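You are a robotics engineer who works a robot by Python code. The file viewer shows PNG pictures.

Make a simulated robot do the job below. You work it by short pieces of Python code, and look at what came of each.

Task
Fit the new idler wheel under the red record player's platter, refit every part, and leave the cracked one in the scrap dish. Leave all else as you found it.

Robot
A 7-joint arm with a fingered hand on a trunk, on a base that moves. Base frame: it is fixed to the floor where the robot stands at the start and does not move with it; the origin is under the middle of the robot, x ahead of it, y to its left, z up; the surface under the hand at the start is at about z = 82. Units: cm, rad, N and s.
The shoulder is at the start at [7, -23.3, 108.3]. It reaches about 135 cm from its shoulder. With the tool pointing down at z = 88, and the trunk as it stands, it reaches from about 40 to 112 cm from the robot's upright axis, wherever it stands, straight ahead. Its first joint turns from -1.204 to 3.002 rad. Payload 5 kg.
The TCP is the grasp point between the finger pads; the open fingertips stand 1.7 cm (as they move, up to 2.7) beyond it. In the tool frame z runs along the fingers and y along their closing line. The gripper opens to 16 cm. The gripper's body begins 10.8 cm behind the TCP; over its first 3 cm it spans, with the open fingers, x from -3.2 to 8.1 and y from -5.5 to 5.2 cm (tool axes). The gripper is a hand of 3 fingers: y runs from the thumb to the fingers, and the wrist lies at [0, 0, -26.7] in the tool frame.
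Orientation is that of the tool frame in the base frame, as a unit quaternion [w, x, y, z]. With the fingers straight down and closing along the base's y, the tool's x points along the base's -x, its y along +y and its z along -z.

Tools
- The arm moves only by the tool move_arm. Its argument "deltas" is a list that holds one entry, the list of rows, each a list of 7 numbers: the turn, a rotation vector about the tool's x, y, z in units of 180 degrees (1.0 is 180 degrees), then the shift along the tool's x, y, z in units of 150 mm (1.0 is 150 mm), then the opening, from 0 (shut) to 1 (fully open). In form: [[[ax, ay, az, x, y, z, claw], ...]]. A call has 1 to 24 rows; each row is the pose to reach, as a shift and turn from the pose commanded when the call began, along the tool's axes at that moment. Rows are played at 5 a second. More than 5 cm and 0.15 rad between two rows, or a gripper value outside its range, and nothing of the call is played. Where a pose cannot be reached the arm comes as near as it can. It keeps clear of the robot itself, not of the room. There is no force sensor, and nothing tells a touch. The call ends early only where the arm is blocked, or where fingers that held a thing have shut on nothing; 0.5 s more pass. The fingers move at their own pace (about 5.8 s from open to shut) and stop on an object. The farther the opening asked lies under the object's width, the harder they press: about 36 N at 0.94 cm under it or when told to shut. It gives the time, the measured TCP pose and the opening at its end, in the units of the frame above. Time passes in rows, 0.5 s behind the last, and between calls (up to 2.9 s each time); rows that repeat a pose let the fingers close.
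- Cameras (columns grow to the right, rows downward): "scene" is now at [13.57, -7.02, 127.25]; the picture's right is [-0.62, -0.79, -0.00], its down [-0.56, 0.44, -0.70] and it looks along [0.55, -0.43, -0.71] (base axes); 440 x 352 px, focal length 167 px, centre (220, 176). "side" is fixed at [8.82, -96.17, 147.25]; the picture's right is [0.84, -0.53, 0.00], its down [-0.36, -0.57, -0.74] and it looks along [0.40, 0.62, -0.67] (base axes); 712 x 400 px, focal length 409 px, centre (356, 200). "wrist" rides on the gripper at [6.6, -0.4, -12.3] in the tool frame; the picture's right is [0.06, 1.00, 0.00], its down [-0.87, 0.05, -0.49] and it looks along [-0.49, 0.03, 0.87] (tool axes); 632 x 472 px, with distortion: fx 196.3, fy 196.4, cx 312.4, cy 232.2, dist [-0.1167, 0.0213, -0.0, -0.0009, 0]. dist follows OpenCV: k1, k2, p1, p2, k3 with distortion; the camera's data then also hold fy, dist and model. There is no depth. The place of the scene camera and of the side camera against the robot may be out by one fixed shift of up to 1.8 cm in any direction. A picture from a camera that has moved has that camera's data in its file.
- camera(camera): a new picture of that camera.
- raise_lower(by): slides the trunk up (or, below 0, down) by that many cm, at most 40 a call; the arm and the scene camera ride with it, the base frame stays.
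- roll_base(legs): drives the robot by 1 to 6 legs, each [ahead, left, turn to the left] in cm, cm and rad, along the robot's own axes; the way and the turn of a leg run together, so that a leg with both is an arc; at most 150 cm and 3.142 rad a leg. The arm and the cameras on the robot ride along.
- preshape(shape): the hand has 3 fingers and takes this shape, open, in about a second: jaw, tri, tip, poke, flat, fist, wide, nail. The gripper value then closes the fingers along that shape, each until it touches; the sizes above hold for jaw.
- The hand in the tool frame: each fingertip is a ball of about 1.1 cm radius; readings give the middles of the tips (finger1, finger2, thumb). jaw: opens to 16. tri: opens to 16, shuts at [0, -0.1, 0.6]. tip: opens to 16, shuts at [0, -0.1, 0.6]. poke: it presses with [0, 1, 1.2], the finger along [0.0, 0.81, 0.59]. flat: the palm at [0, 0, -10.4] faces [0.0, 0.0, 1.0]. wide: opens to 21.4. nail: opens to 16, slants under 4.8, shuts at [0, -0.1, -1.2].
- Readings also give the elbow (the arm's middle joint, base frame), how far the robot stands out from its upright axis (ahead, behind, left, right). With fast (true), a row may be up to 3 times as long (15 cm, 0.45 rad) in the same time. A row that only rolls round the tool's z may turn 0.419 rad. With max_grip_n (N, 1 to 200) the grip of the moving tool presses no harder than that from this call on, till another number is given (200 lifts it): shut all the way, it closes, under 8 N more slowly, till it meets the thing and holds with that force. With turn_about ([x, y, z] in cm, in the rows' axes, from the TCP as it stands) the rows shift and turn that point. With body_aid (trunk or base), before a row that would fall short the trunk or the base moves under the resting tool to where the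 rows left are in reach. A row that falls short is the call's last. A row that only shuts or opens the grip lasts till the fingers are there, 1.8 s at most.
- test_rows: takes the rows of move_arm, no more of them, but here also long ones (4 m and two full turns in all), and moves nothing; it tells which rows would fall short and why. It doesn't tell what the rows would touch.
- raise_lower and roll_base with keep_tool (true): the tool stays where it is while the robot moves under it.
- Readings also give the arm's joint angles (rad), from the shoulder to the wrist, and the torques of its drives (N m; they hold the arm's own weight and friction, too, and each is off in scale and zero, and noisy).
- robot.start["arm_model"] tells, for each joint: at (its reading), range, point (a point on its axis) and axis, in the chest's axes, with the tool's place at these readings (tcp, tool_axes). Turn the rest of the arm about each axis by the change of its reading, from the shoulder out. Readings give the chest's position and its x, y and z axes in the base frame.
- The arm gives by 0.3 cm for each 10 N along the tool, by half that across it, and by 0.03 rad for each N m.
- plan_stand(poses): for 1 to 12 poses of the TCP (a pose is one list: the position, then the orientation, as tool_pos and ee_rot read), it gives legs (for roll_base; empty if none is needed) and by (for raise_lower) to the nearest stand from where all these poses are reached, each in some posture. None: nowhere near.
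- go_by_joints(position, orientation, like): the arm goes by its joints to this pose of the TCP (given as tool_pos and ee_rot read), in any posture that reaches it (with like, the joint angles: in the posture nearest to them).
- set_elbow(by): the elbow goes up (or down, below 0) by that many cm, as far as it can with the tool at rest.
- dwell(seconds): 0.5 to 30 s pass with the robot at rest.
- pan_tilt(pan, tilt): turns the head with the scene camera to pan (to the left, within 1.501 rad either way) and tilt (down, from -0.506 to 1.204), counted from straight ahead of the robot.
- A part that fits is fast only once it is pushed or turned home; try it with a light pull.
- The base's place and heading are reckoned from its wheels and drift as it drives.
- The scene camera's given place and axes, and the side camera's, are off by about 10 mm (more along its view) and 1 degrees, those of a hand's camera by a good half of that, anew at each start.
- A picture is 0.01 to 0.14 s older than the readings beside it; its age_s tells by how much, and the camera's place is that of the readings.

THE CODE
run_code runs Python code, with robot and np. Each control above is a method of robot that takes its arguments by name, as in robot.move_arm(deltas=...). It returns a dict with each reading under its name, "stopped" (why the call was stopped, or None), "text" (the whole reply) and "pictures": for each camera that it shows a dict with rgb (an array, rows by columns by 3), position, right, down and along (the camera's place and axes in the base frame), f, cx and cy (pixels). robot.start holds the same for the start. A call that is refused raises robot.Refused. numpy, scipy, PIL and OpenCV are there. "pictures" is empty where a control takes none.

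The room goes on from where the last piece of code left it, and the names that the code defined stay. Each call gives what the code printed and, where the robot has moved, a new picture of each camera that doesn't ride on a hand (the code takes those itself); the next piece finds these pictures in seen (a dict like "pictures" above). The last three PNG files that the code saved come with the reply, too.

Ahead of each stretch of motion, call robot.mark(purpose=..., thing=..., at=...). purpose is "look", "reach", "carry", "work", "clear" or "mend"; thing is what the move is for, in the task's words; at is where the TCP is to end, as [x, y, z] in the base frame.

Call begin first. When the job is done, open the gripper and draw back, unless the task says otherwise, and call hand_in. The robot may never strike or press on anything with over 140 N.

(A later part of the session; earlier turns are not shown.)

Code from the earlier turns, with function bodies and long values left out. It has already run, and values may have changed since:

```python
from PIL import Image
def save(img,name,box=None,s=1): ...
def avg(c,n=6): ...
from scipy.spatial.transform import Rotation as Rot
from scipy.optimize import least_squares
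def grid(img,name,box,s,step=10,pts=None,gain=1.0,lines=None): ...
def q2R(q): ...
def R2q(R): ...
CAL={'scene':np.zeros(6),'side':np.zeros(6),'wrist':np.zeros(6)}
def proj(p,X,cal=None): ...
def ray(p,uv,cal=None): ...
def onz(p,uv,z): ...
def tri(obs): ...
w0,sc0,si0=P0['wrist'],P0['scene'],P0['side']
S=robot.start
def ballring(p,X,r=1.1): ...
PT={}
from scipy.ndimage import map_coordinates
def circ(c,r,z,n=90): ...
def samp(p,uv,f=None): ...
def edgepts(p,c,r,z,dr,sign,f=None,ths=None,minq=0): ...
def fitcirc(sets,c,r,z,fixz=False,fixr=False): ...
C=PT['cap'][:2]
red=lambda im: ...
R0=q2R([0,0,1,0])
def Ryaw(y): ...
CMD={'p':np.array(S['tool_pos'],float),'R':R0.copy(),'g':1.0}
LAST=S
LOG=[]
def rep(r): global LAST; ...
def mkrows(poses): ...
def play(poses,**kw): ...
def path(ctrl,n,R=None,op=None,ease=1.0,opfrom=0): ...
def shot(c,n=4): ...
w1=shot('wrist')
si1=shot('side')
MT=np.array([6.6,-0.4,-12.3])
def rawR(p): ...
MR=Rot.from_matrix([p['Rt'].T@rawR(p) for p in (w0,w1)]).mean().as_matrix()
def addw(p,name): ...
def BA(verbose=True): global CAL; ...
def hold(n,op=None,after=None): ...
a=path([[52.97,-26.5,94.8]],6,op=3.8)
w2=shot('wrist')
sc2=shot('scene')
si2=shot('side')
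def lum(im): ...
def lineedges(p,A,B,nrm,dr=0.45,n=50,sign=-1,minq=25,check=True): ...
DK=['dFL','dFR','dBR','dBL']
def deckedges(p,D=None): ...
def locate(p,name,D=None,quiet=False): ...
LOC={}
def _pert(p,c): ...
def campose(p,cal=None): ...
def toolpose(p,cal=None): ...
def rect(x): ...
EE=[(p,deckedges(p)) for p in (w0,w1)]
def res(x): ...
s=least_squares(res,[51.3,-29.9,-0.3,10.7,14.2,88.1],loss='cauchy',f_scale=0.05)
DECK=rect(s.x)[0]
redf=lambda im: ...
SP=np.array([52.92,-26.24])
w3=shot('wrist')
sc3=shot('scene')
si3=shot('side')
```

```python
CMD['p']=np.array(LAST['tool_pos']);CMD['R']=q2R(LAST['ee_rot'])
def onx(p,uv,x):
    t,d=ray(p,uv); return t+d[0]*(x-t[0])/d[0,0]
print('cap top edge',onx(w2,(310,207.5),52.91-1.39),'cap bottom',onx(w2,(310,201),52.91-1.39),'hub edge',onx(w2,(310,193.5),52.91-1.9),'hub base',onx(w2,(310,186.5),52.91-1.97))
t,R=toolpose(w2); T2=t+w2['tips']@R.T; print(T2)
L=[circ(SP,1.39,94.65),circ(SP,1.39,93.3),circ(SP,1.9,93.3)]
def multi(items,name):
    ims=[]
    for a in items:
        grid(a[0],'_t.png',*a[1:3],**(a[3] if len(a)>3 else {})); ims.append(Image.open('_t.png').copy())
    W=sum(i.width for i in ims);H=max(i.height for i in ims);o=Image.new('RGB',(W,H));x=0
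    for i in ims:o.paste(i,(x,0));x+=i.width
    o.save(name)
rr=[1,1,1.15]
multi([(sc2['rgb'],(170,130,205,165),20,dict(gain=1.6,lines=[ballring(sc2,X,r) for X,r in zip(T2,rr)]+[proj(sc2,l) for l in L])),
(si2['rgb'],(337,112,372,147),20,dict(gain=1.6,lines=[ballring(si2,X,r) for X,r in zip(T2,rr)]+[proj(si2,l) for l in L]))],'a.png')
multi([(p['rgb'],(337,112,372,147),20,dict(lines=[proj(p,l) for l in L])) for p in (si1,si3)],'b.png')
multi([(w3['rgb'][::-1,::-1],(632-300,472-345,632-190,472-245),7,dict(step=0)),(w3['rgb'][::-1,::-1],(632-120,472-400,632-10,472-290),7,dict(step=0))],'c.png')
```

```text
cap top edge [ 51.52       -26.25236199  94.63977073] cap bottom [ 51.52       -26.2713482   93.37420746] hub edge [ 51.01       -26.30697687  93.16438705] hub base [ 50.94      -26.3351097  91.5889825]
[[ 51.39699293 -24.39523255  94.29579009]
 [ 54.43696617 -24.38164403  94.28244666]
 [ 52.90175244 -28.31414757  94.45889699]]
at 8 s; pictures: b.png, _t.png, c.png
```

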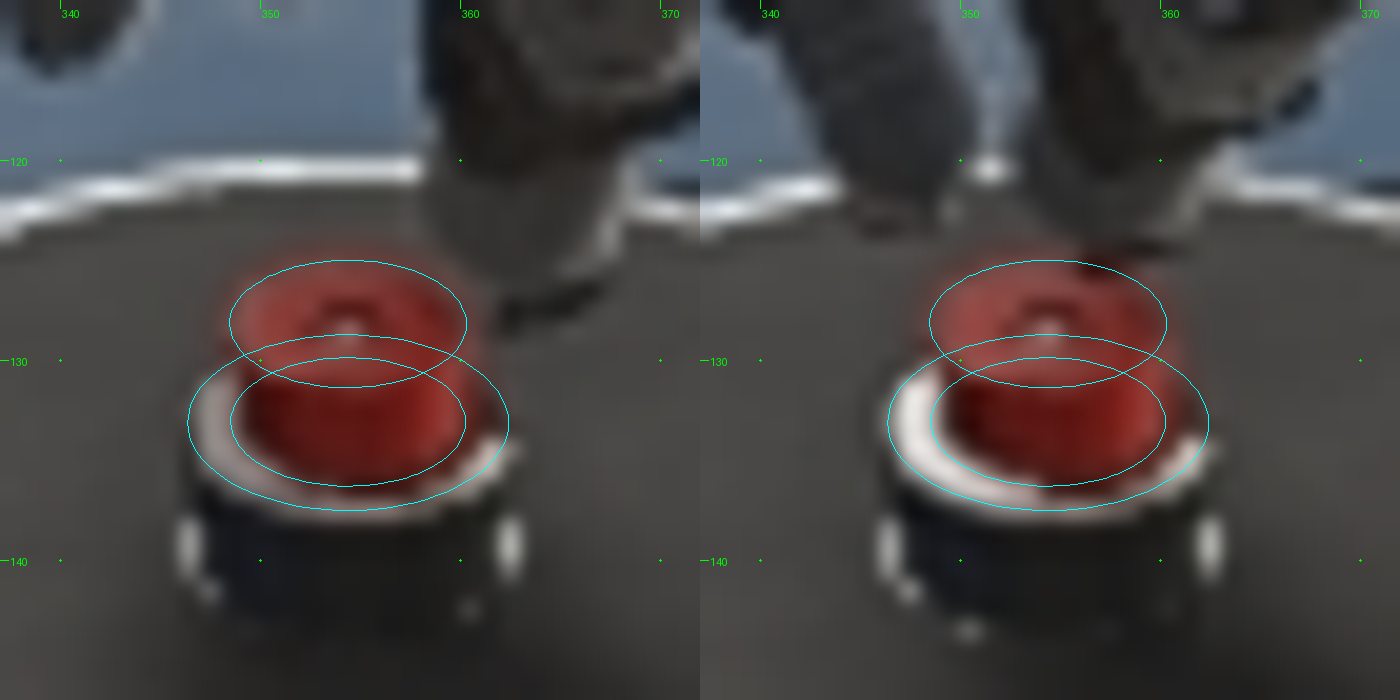

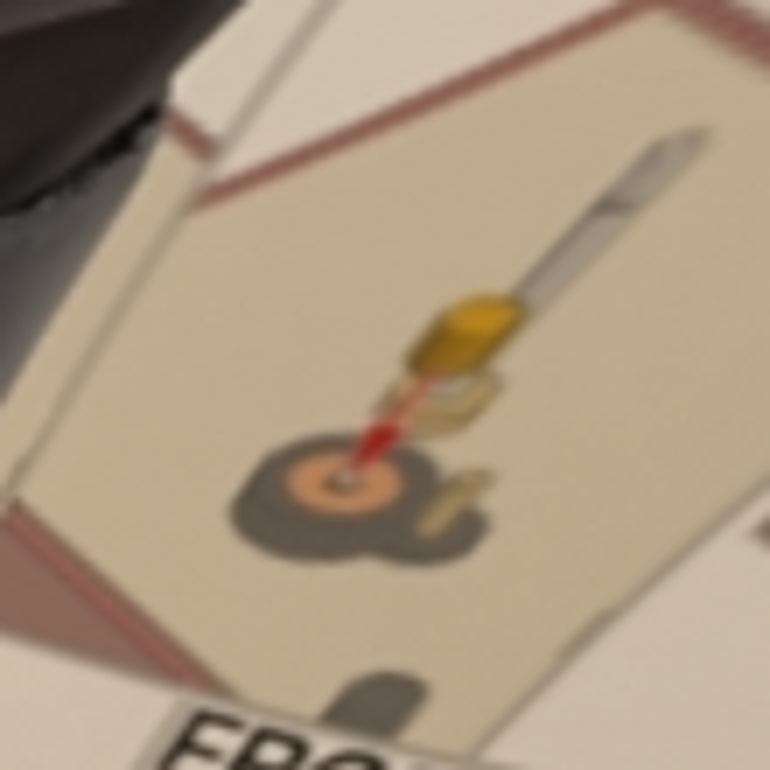

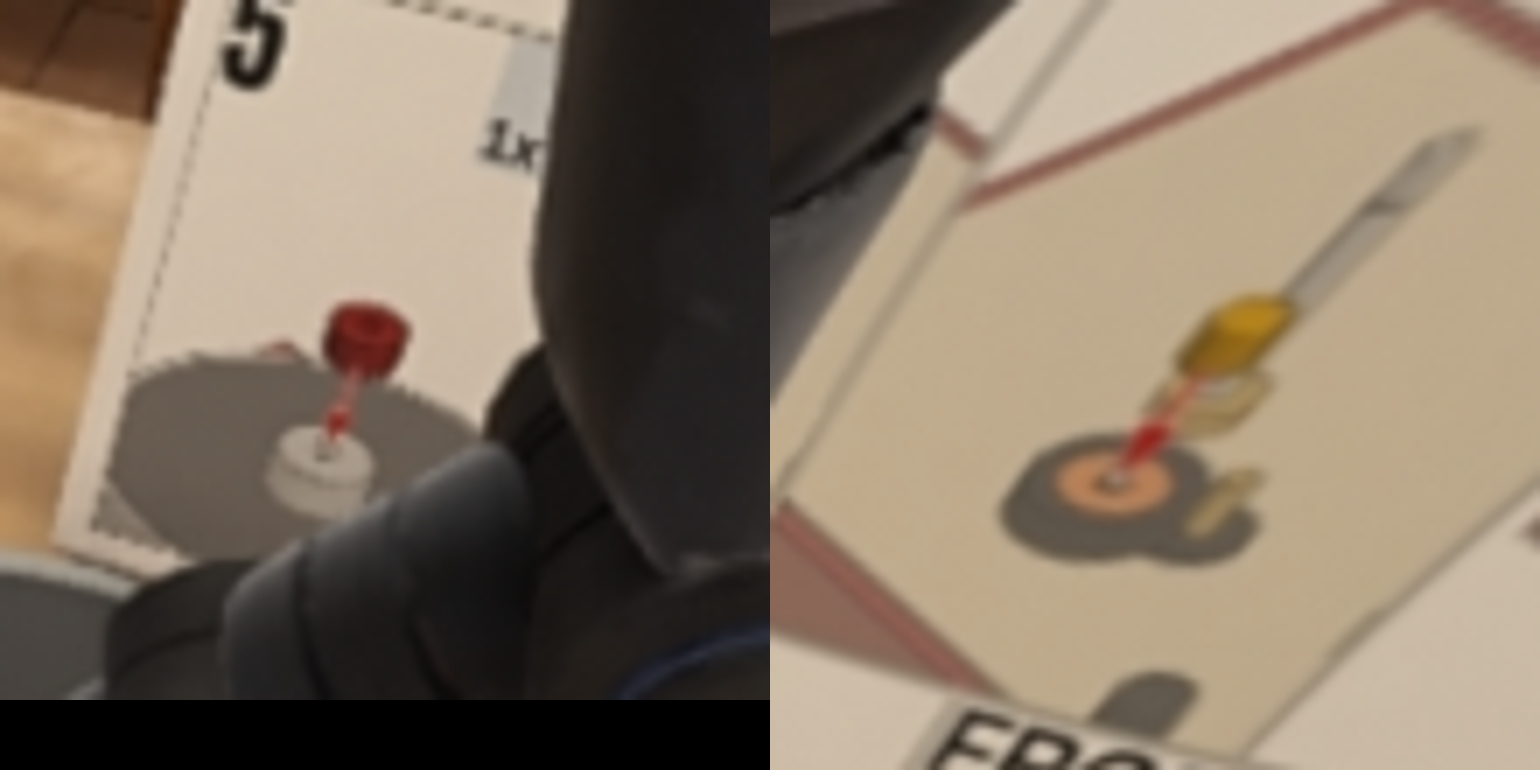

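View /workdir/runs/start0/a.png

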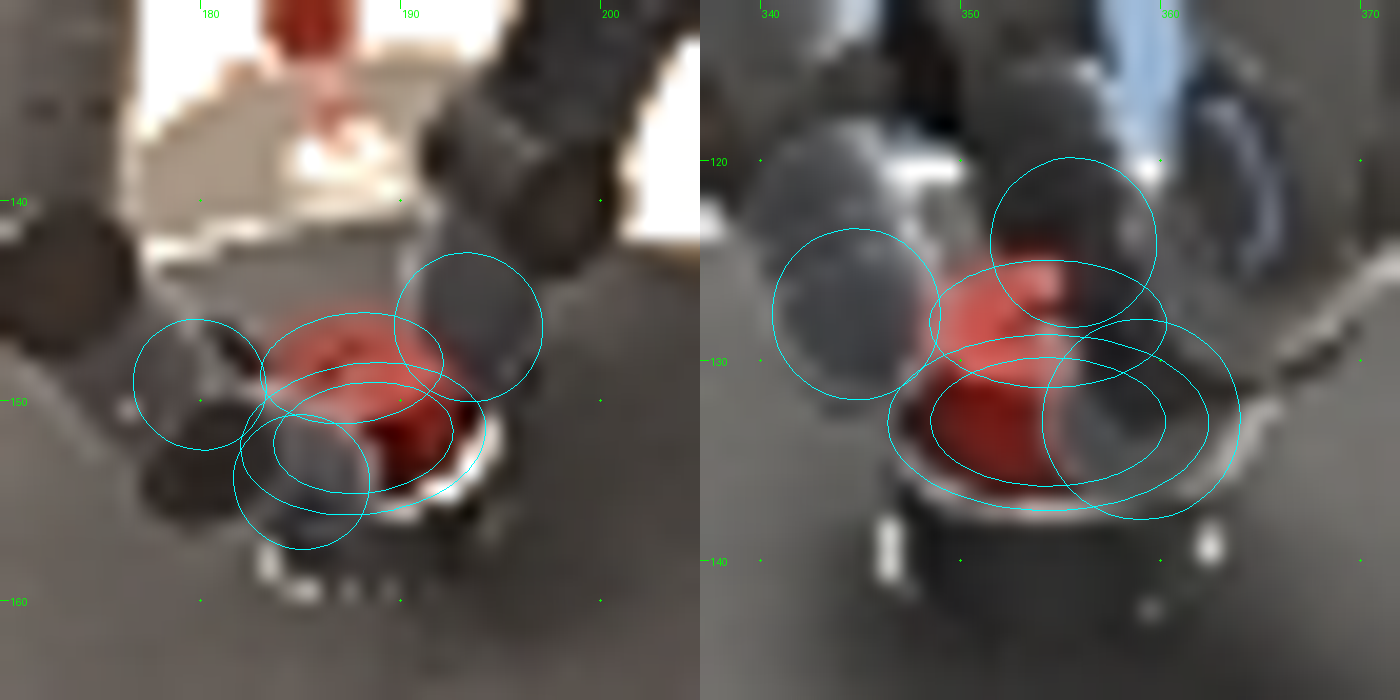

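```python
def multi(items,name):
    import io
    ims=[]
    for a in items:
        b=io.BytesIO(); b.name='x.png'; grid(a[0],b,*a[1:3],**(a[3] if len(a)>3 else {})); b.seek(0); ims.append(Image.open(b).copy())
    W=sum(i.width for i in ims);H=max(i.height for i in ims);o=Image.new('RGB',(W,H));x=0
    for i in ims:o.paste(i,(x,0));x+=i.width
    o.save(name)
robot.mark(purpose='mend',thing='red cap: grip it anew, lower',at=[52.97,-26.48,94.6])
a=hold(1,3.2)+path([[53.0,-26.48,94.6]],6,R=R0,op=3.2)
play(a)
w4=shot('wrist');locate(w4,'w4',DECK)
t,R=toolpose(w4);print(t+w4['tips']@R.T)
grid(w4['rgb'],'a.png',(220,160,390,280),8,gain=1.4)
```

```text
t 10.3 stopped None pos [53.07, -26.35, 94.4] err [ 0.07  0.13 -0.2 ] rot err [ 0.002  0.002 -0.002] open 3.28 tips [[1.52, 2.71, 0.64], [-1.57, 2.55, 0.59], [-0.07, -2.77, 0.39]]
  q [-0.464, 2.389, 0.73, 2.365, -1.072, 0.532, 1.415] tau [29.74, 18.84, 13.82, -8.77, 0.32, -0.24, -0.03] chest [0.21, -0.53, 108.24]
w4 d [ 0.0505 -0.0925  0.0176  0.001  -0.0006 -0.0021] [40, 2, 7, 22] rms px 0.08 tool [ 52.88 -26.53  94.52] read [ 53.07 -26.35  94.4 ] cmd [ 53.   -26.48  94.6 ]
[[ 51.3593399  -23.82092588  93.88576798]
 [ 54.44947361 -23.98046482  93.92844101]
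 [ 52.95074983 -29.3007027   94.13165507]]
at 10 s; pictures: scene, side, a.png
```

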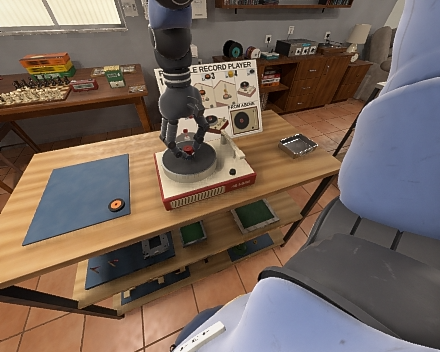

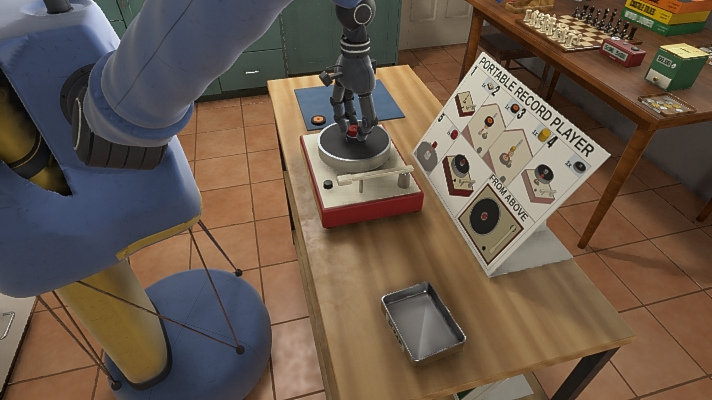

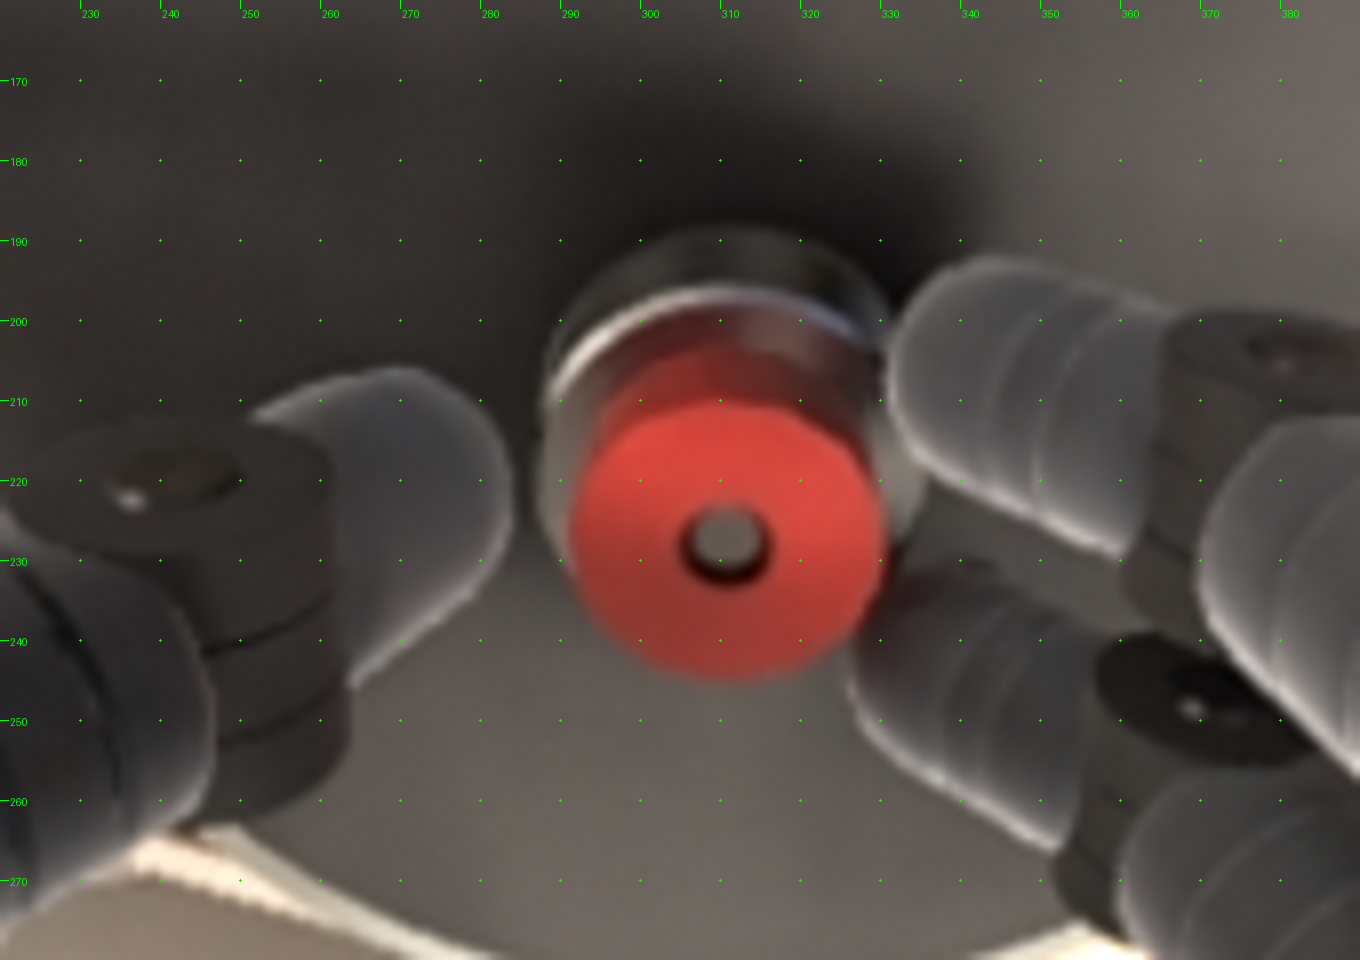

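```python
a=[(np.array([53.02,-26.38,94.67]),R0,0.0)]
play(a*2,max_grip_n=200)
w5=shot('wrist');locate(w5,'w5',DECK)
t,R=toolpose(w5);T=t+w5['tips']@R.T;print(T,np.linalg.norm(T[:,:2]-SP,axis=1))
grid(w5['rgb'],'a.png',(220,160,390,280),8,gain=1.4)
```

```text
t 11.1 stopped None pos [52.86, -26.25, 94.7] err [-0.16  0.13  0.03] rot err [ 0.004  0.002 -0.002] open 1.87 tips [[1.52, 2.04, 0.73], [-1.57, 1.99, 0.62], [-0.03, -2.21, 0.48]]
  q [-0.464, 2.389, 0.731, 2.363, -1.07, 0.536, 1.417] tau [28.96, 17.96, 12.51, -8.57, -0.19, -0.18, -0.06] chest [0.2, -0.51, 108.25]
w5 d [-0.0694  0.1111 -0.042   0.0008  0.0005  0.0028] [40, 2, 9, 21] rms px 0.15 tool [ 52.89 -26.4   94.65] read [ 52.86 -26.25  94.7 ] cmd [ 53.02 -26.38  94.67]
[[ 51.36490387 -24.35698672  93.92786425]
 [ 54.45504367 -24.40622335  94.03422098]
 [ 52.91657746 -28.60704372  94.16624328]] [2.44214311 2.39146313 2.3670462 ]
at 11 s; pictures: scene, side, a.png
```

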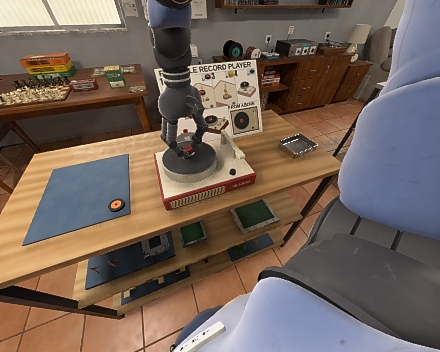

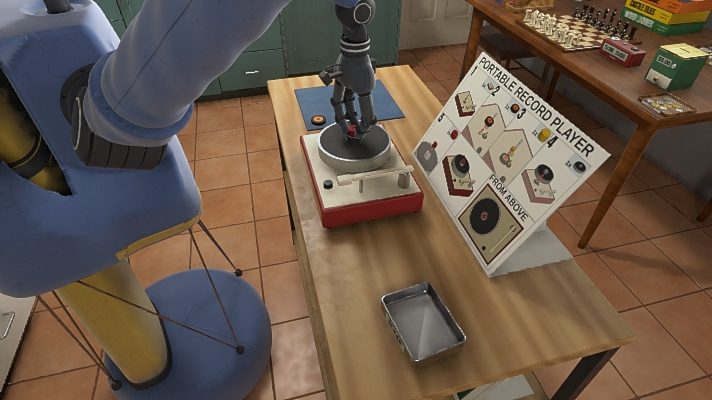

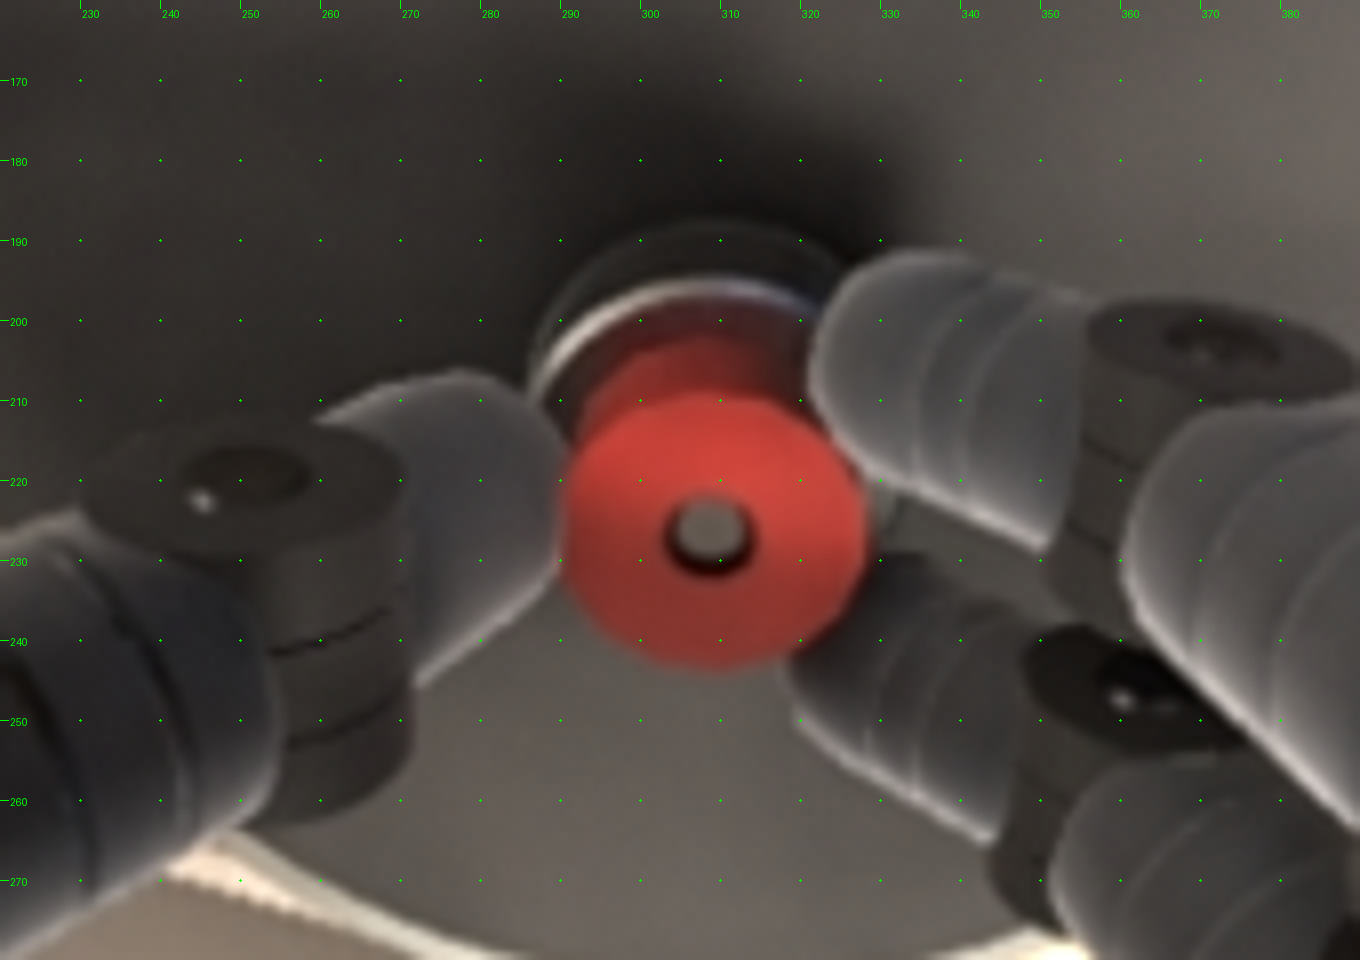

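```python
robot.mark(purpose='work',thing='red cap: pull it off the spindle',at=[53.02,-26.38,97.5])
play(path([[53.02,-26.38,95.45]],4,ease=0.3))
w6=shot('wrist');locate(w6,'w6',DECK);si6=shot('side');sc6=shot('scene')
t,R=toolpose(w6);T=t+w6['tips']@R.T;print(T,np.linalg.norm(T[:,:2]-SP,axis=1))
grid(w6['rgb'],'a.png',(220,160,390,280),8,gain=1.4)
multi([(p['rgb'],(300,100,430,240),5) for p in (si1,si6)],'b.png')
```

```text
t 12.4 stopped None pos [52.85, -26.48, 95.09] err [-0.17 -0.1  -0.36] rot err [ 0.004  0.002 -0.002] open 1.68 tips [[1.54, 1.81, 0.57], [-1.53, 1.86, 0.62], [-0.02, -1.96, 0.4]]
  q [-0.454, 2.391, 0.733, 2.36, -1.075, 0.548, 1.412] tau [33.23, 19.38, 16.3, -10.6, 0.09, -0.26, 0.06] chest [0.24, -0.54, 108.24]
w6 d [ 0.0249 -0.0213 -0.0012  0.0003 -0.0007  0.0009] [42, 3, 9, 20] rms px 0.1 tool [ 52.89 -26.5   95.17] read [ 52.85 -26.48  95.09] cmd [ 53.02 -26.38  95.45]
[[ 51.3417793  -24.68581417  94.61194586]
 [ 54.41158972 -24.63195185  94.55482427]
 [ 52.90675802 -28.454284    94.76966957]] [2.21501109 2.19332139 2.21432359]
at 12 s; pictures: scene, side, a.png, b.png
```

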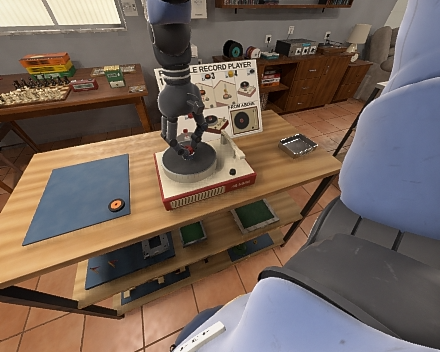

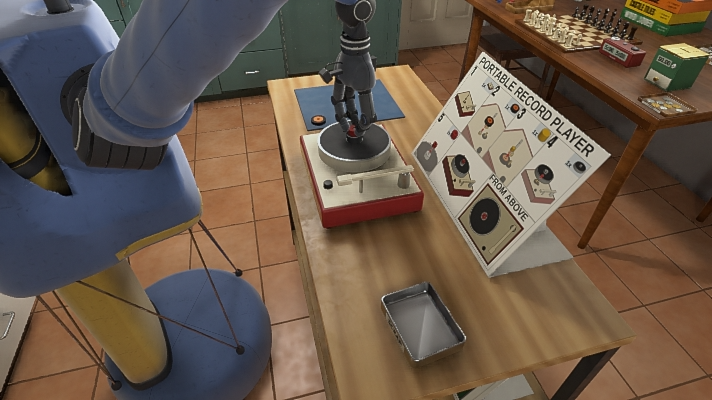

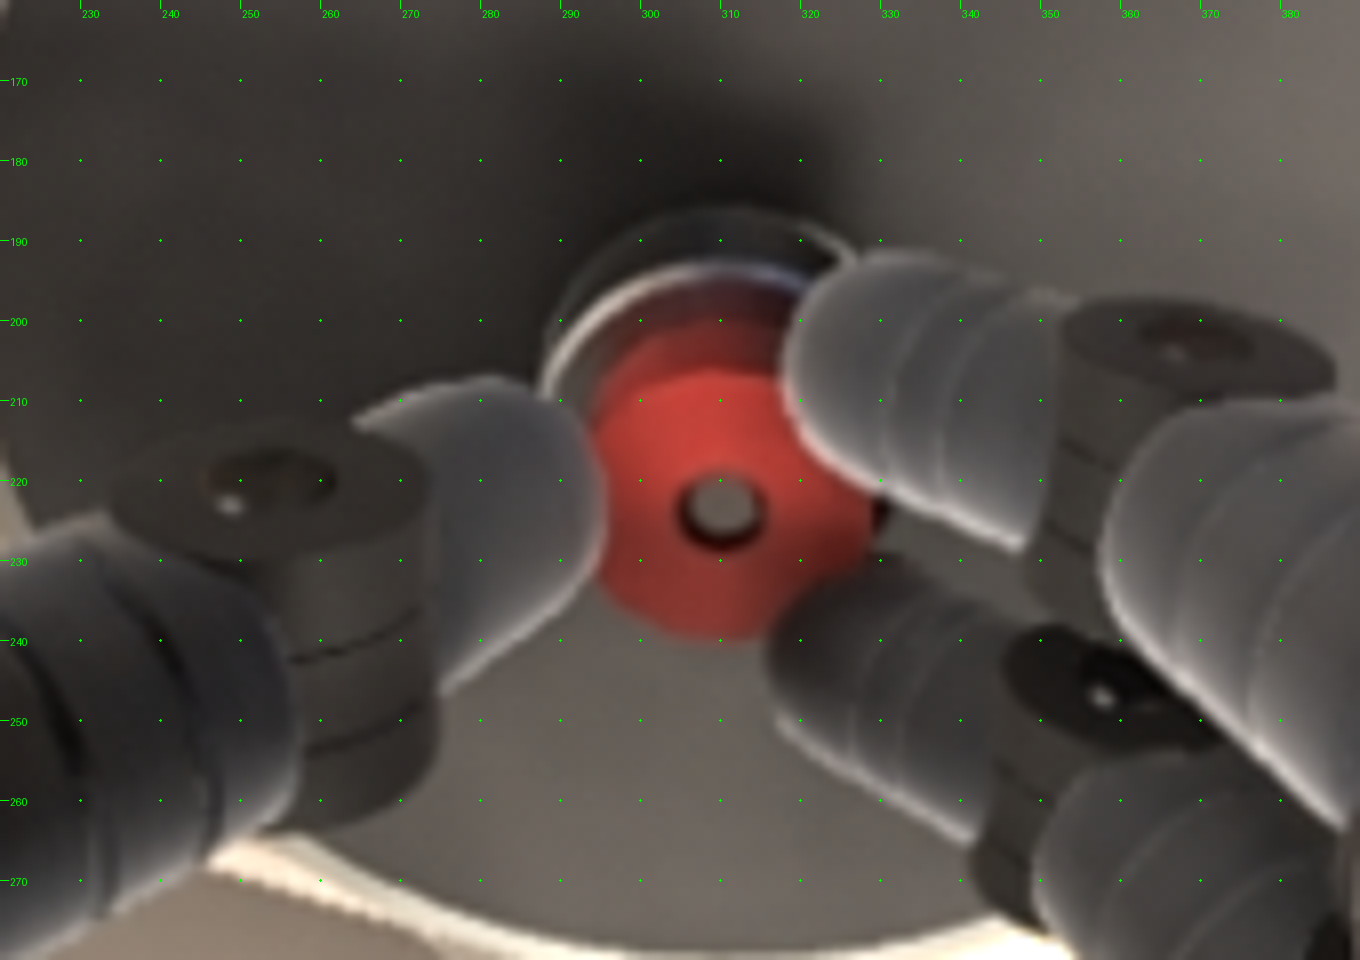

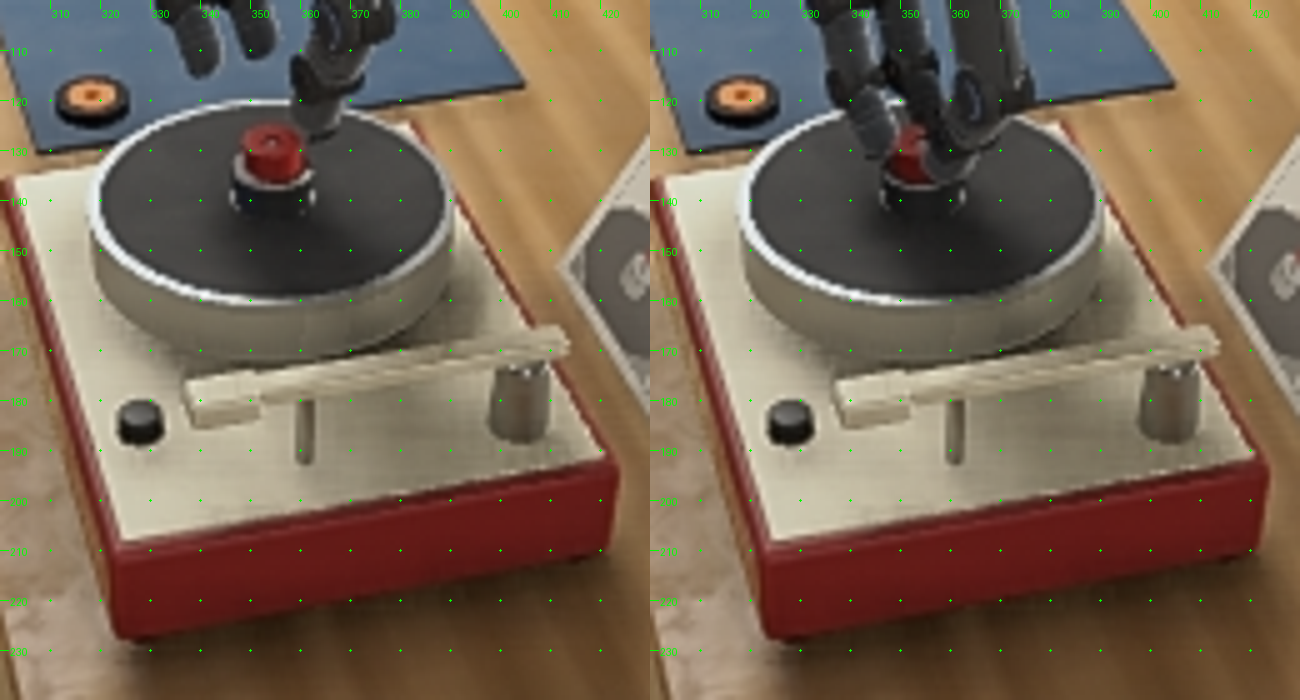

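```python
AM=S['arm_model']
def jac(r):
    q=np.array(r['joint angles'])-AM['at']; pts=[np.array(p,float) for p in AM['point']]; ax=[np.array(a,float) for a in AM['axis']]; tcp=np.array(AM['tcp'],float)
    for i in range(7):
        Q=Rot.from_rotvec(ax[i]*q[i]).as_matrix()
        for j in range(i+1,7): pts[j]=pts[i]+Q@(pts[j]-pts[i]); ax[j]=Q@ax[j]
        tcp=pts[i]+Q@(tcp-pts[i])
    return np.array([np.cross(ax[i],tcp-pts[i])/100 for i in range(7)])
def force(r,ref):
    w=1/np.array([.8,.6,.5,.35,.15,.08,.05]); tau=np.array(r['joint torques'])-np.mean([x['joint torques'] for x in ref],0)
    return np.linalg.lstsq(jac(r)*w[:,None],tau*w,rcond=None)[0].round(1)
ref=[LOG[0][1],LOG[2][1],LOG[3][1]]
for c,r in LOG: print(r['time'],force(r,ref))
w7=shot('wrist');locate(w7,'w7',DECK)
print(np.abs(w7['rgb']-w6['rgb']).mean())
for p in (w2,w4,w5,w6,w7):
    uv=edgepts(p,SP,0.42,94.65,0.2,1,redf,minq=20); print(' hole',fitcirc([(p,uv)],C,.42,94.65,fixz=True))
multi([(p['rgb'],(275,185,345,255),7,dict(gain=1.4)) for p in (w5,w6,w7)],'a.png')
```

```text
3.8 [0.1 0.3 0.4]
6.5 [-0.7 -1.6  1.8]
8.2 [-0.2 -0.5  0.4]
10.3 [ 0.2  0.2 -0.7]
11.1 [-0.2 -1.5 -1.9]
12.4 [ 0.  -0.4  7.1]
w7 d [ 0.0261 -0.0235  0.0001  0.0004 -0.0006  0.0009] [42, 3, 9, 20] rms px 0.1 tool [ 52.89 -26.5   95.18] read [ 52.85 -26.48  95.09] cmd [ 53.02 -26.38  95.45]
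0.9155598539297719
 hole (array([ 52.905, -26.199,   0.424,  94.65 ]), 0.074)
 hole (array([ 52.918, -26.203,   0.42 ,  94.65 ]), 0.091)
 hole (array([ 52.913, -26.218,   0.422,  94.65 ]), 0.079)
 hole (array([ 52.92 , -26.219,   0.424,  94.65 ]), 0.104)
 hole (array([ 52.922, -26.219,   0.424,  94.65 ]), 0.109)
at 12 s; pictures: a.png
```

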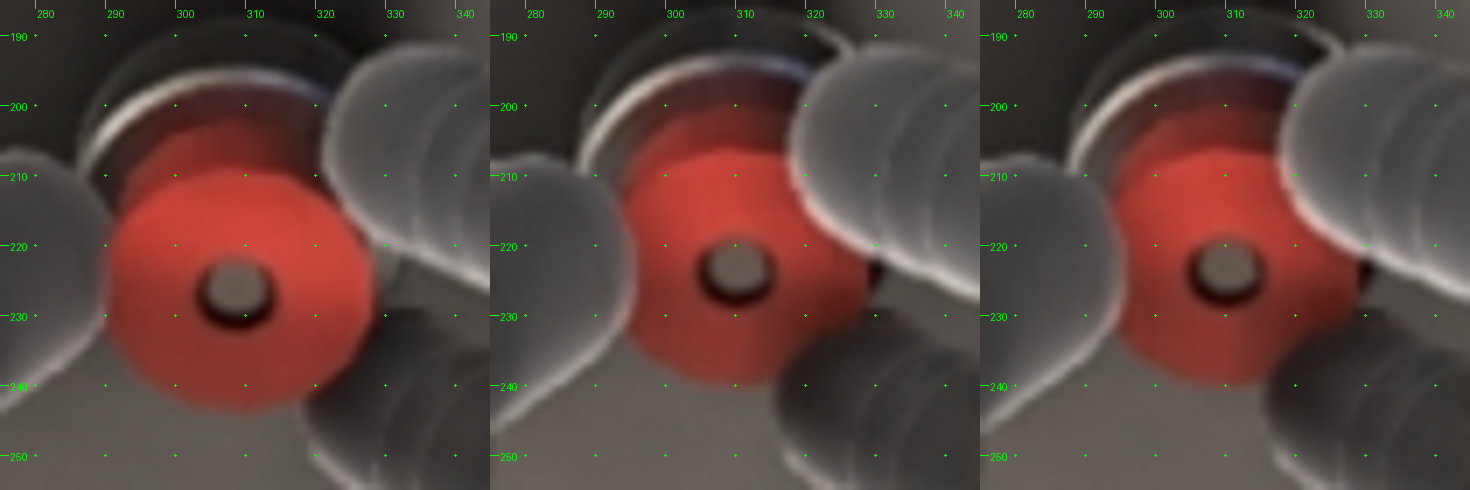

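```python
robot.mark(purpose='mend',thing='red cap: seat the grip low again',at=[53.03,-26.4,94.6])
a=[(np.array([53.03,-26.4,95.2]),R0,2.8/16),(np.array([53.03,-26.4,95.0]),R0,2.8/16),(np.array([53.03,-26.4,94.75]),R0,2.8/16),(np.array([53.03,-26.4,94.58]),R0,2.8/16)]
play(a+hold(3,0,a))
print(force(LAST,ref))
w8=shot('wrist');locate(w8,'w8',DECK)
t,R=toolpose(w8);T=t+w8['tips']@R.T;print(T,np.linalg.norm(T[:,:2]-SP,axis=1))
multi([(p['rgb'],(235,175,385,275),5,dict(gain=1.4)) for p in (w5,w8)],'a.png')
```

```text
t 14.9 stopped None pos [53.02, -26.39, 94.92] err [-0.01  0.01  0.34] rot err [0.016 0.002 0.002] open 1.77 tips [[1.51, 1.87, 0.69], [-1.49, 1.56, 0.48], [-0.02, -1.96, 0.4]]
  q [-0.459, 2.382, 0.728, 2.36, -1.065, 0.541, 1.407] tau [25.11, 18.44, 11.43, -6.55, -0.53, -0.4, 0.08] chest [0.29, -0.44, 108.18]
[ 0.3 -2.2 -8.9]
w8 d [ 0.0232 -0.008  -0.0292  0.0006 -0.0002 -0.0003] [40, 2, 10, 20] rms px 0.14 tool [ 52.95 -26.4   94.82] read [ 53.02 -26.39  94.92] cmd [ 53.03 -26.4   94.58]
[[ 51.42899515 -24.53002135  94.16348617]
 [ 54.43091084 -24.82936772  94.36120809]
 [ 52.9771558  -28.35688014  94.39206972]] [2.26872705 2.0670595  2.1176516 ]
at 15 s; pictures: scene, side, a.png
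```

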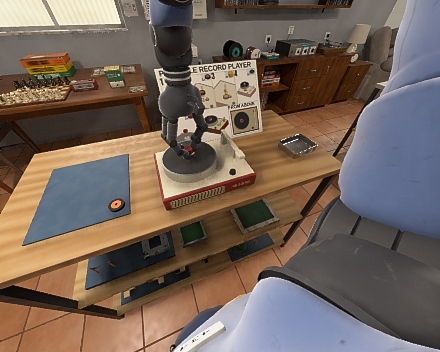

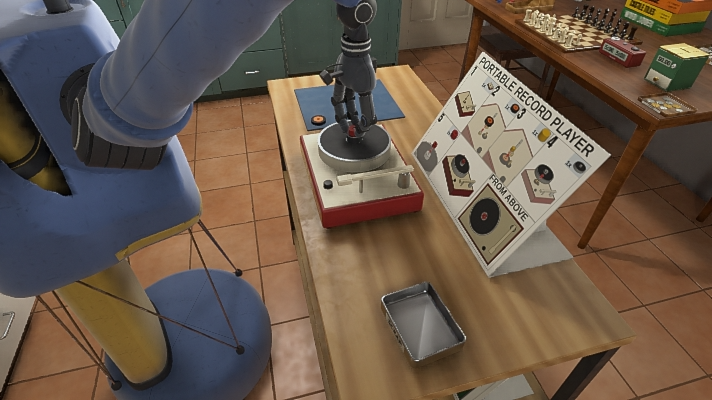

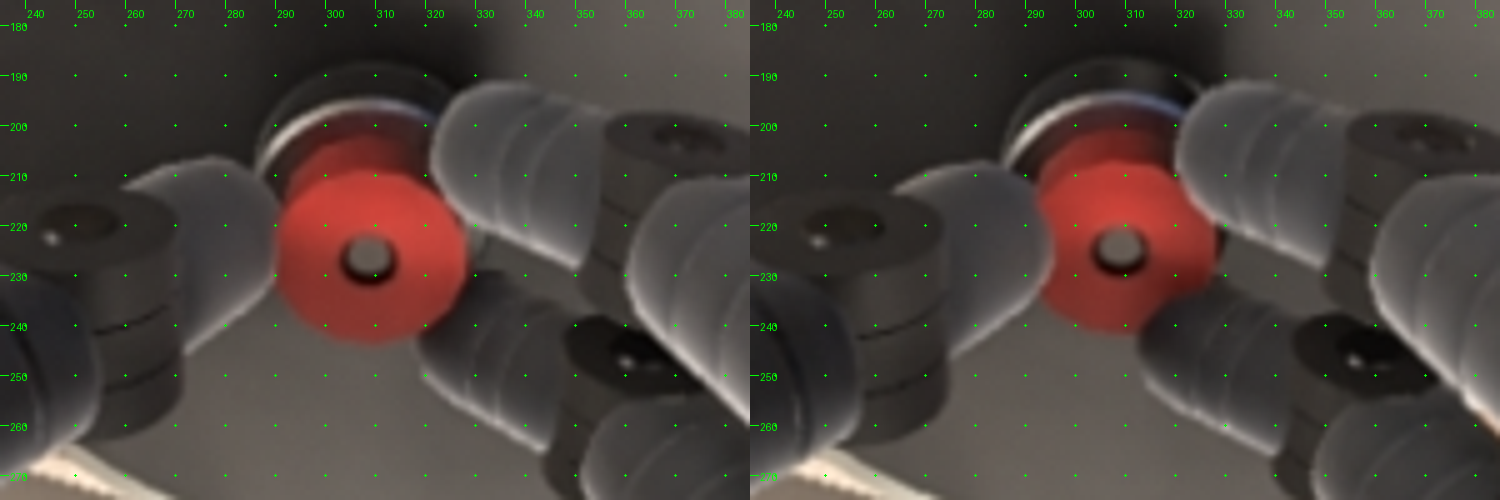

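```python
si8=shot('side',8);sc8=shot('scene',8)
rr=[.97,.97,1.15]
L=[circ(SP,1.39,94.65),circ(SP,1.9,93.25)]
multi([(w8['rgb'],(270,180,355,265),9,dict(gain=1.8)),(w8['rgb'],(270,180,355,265),9,dict(gain=1.8,lines=[ballring(w8,X,r) for X,r in zip(T,rr)]+[proj(w8,l) for l in L]))],'a.png')
multi([(sc8['rgb'],(160,120,210,170),15,dict(gain=1.6)),(sc8['rgb'],(160,120,210,170),15,dict(gain=1.6,lines=[ballring(sc8,X,r) for X,r in zip(T,rr)]+[proj(sc8,l) for l in L]))],'b.png')
multi([(si8['rgb'],(330,105,380,155),15,dict(gain=1.8)),(si8['rgb'],(330,105,380,155),15,dict(gain=1.8,lines=[ballring(si8,X,r) for X,r in zip(T,rr)]+[proj(si8,l) for l in L]))],'c.png')
```

```text
at 15 s; pictures: a.png, b.png, c.png
```

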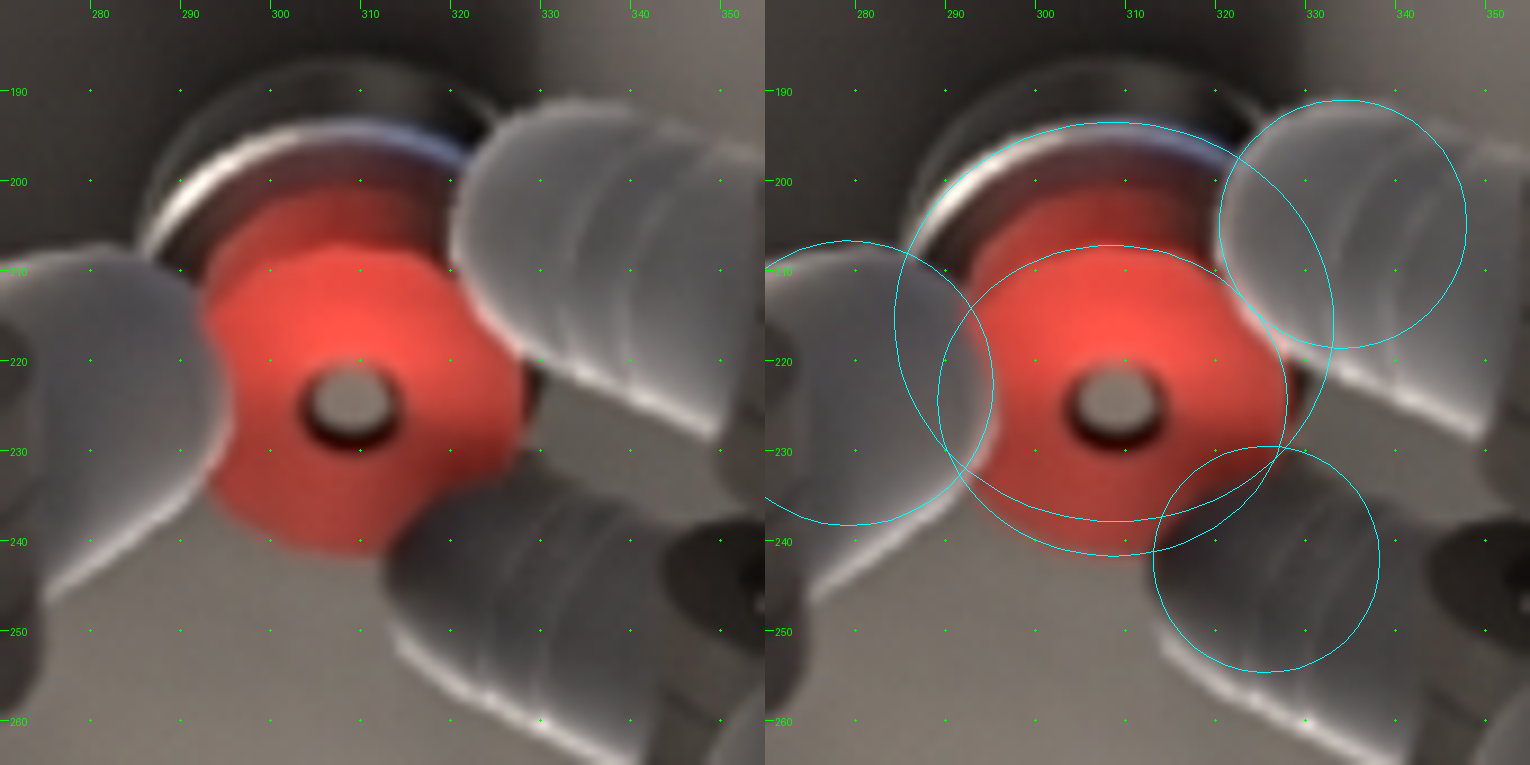

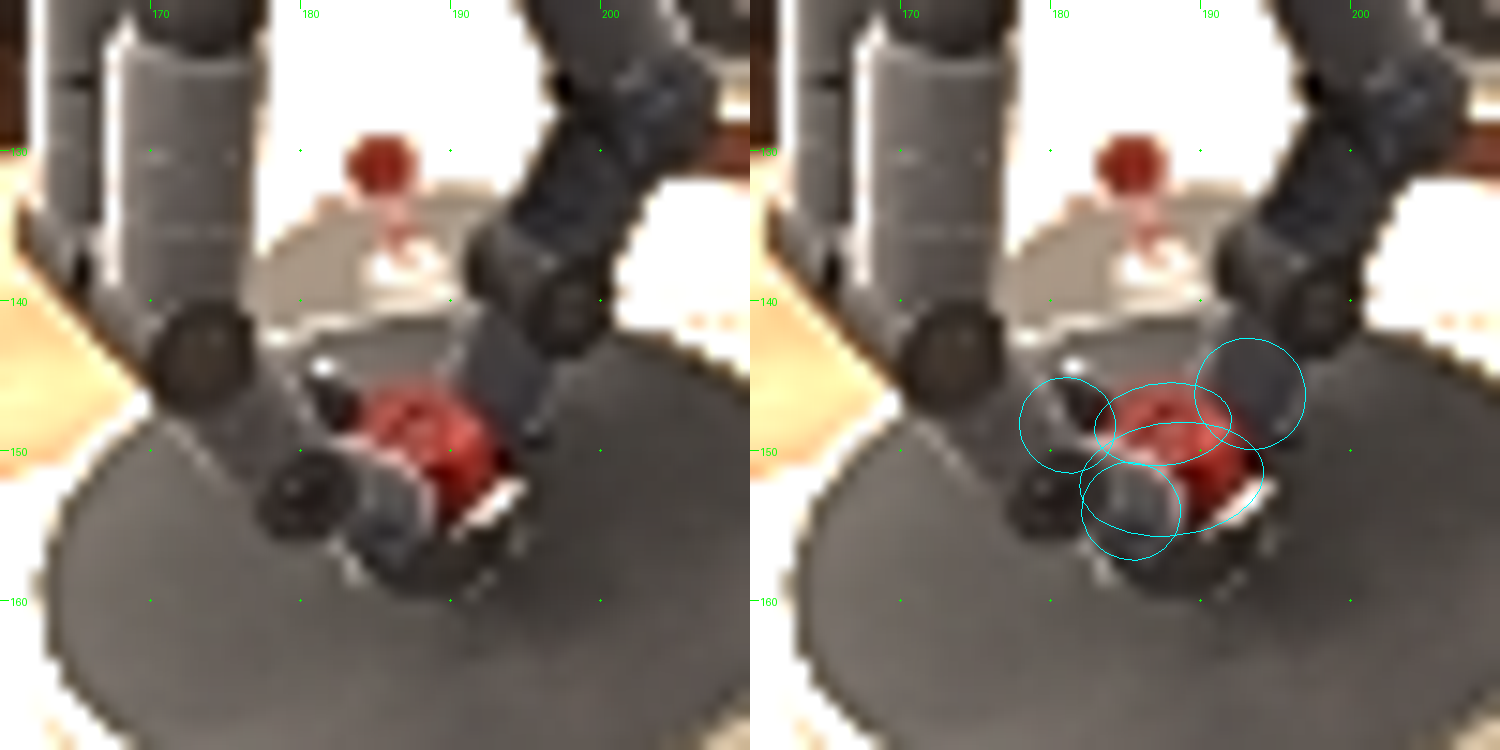

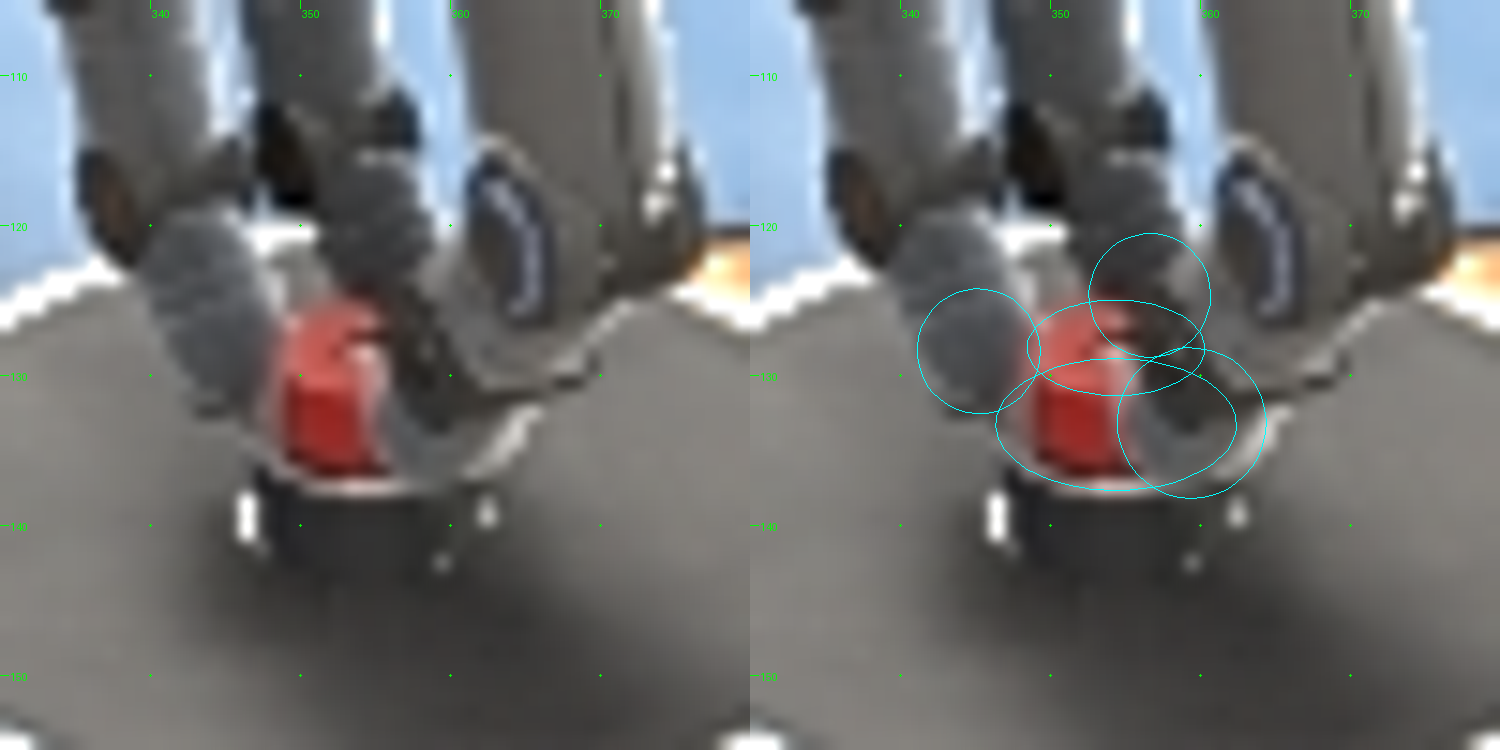

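```python
robot.mark(purpose='work',thing='red cap: pull it off the spindle',at=[53.0,-26.4,95.7])
play([(np.array([53.0,-26.4,95.7]),R0,0.0)])
print(force(LAST,ref))
w9=shot('wrist');locate(w9,'w9',DECK);si9=shot('side');sc9=shot('scene')
t,R=toolpose(w9);T=t+w9['tips']@R.T;print(T,np.linalg.norm(T[:,:2]-SP,axis=1))
multi([(p['rgb'],(235,175,385,275),5,dict(gain=1.4)) for p in (w8,w9)],'a.png')
multi([(p['rgb'],(300,100,430,240),5) for p in (si8,si9)],'b.png')
```

```text
t 15.5 stopped None pos [53.06, -26.37, 94.95] err [ 0.06  0.03 -0.75] rot err [0.008 0.004 0.004] open 1.67 tips [[1.51, 1.87, 0.69], [-1.49, 1.56, 0.48], [-0.02, -1.96, 0.4]]
  q [-0.454, 2.388, 0.728, 2.361, -1.068, 0.55, 1.408] tau [38.07, 19.38, 19.46, -11.83, -0.48, 0.3, 0.12] chest [0.49, -0.54, 108.18]
[-2.4 -1.7 18.1]
w9 d [ 0.0193  0.0165  0.0092  0.0007 -0.0003  0.0004] [41, 2, 9, 20] rms px 0.14 tool [ 52.93 -26.44  94.96] read [ 53.06 -26.37  94.95] cmd [ 53.  -26.4  95.7]
[[ 51.4025364  -24.56708491  94.29193318]
 [ 54.40511231 -24.86506542  94.48152631]
 [ 52.95184021 -28.39248049  94.53669091]] [2.25861477 2.02385861 2.15271598]
at 16 s; pictures: scene, side, a.png, b.png
```

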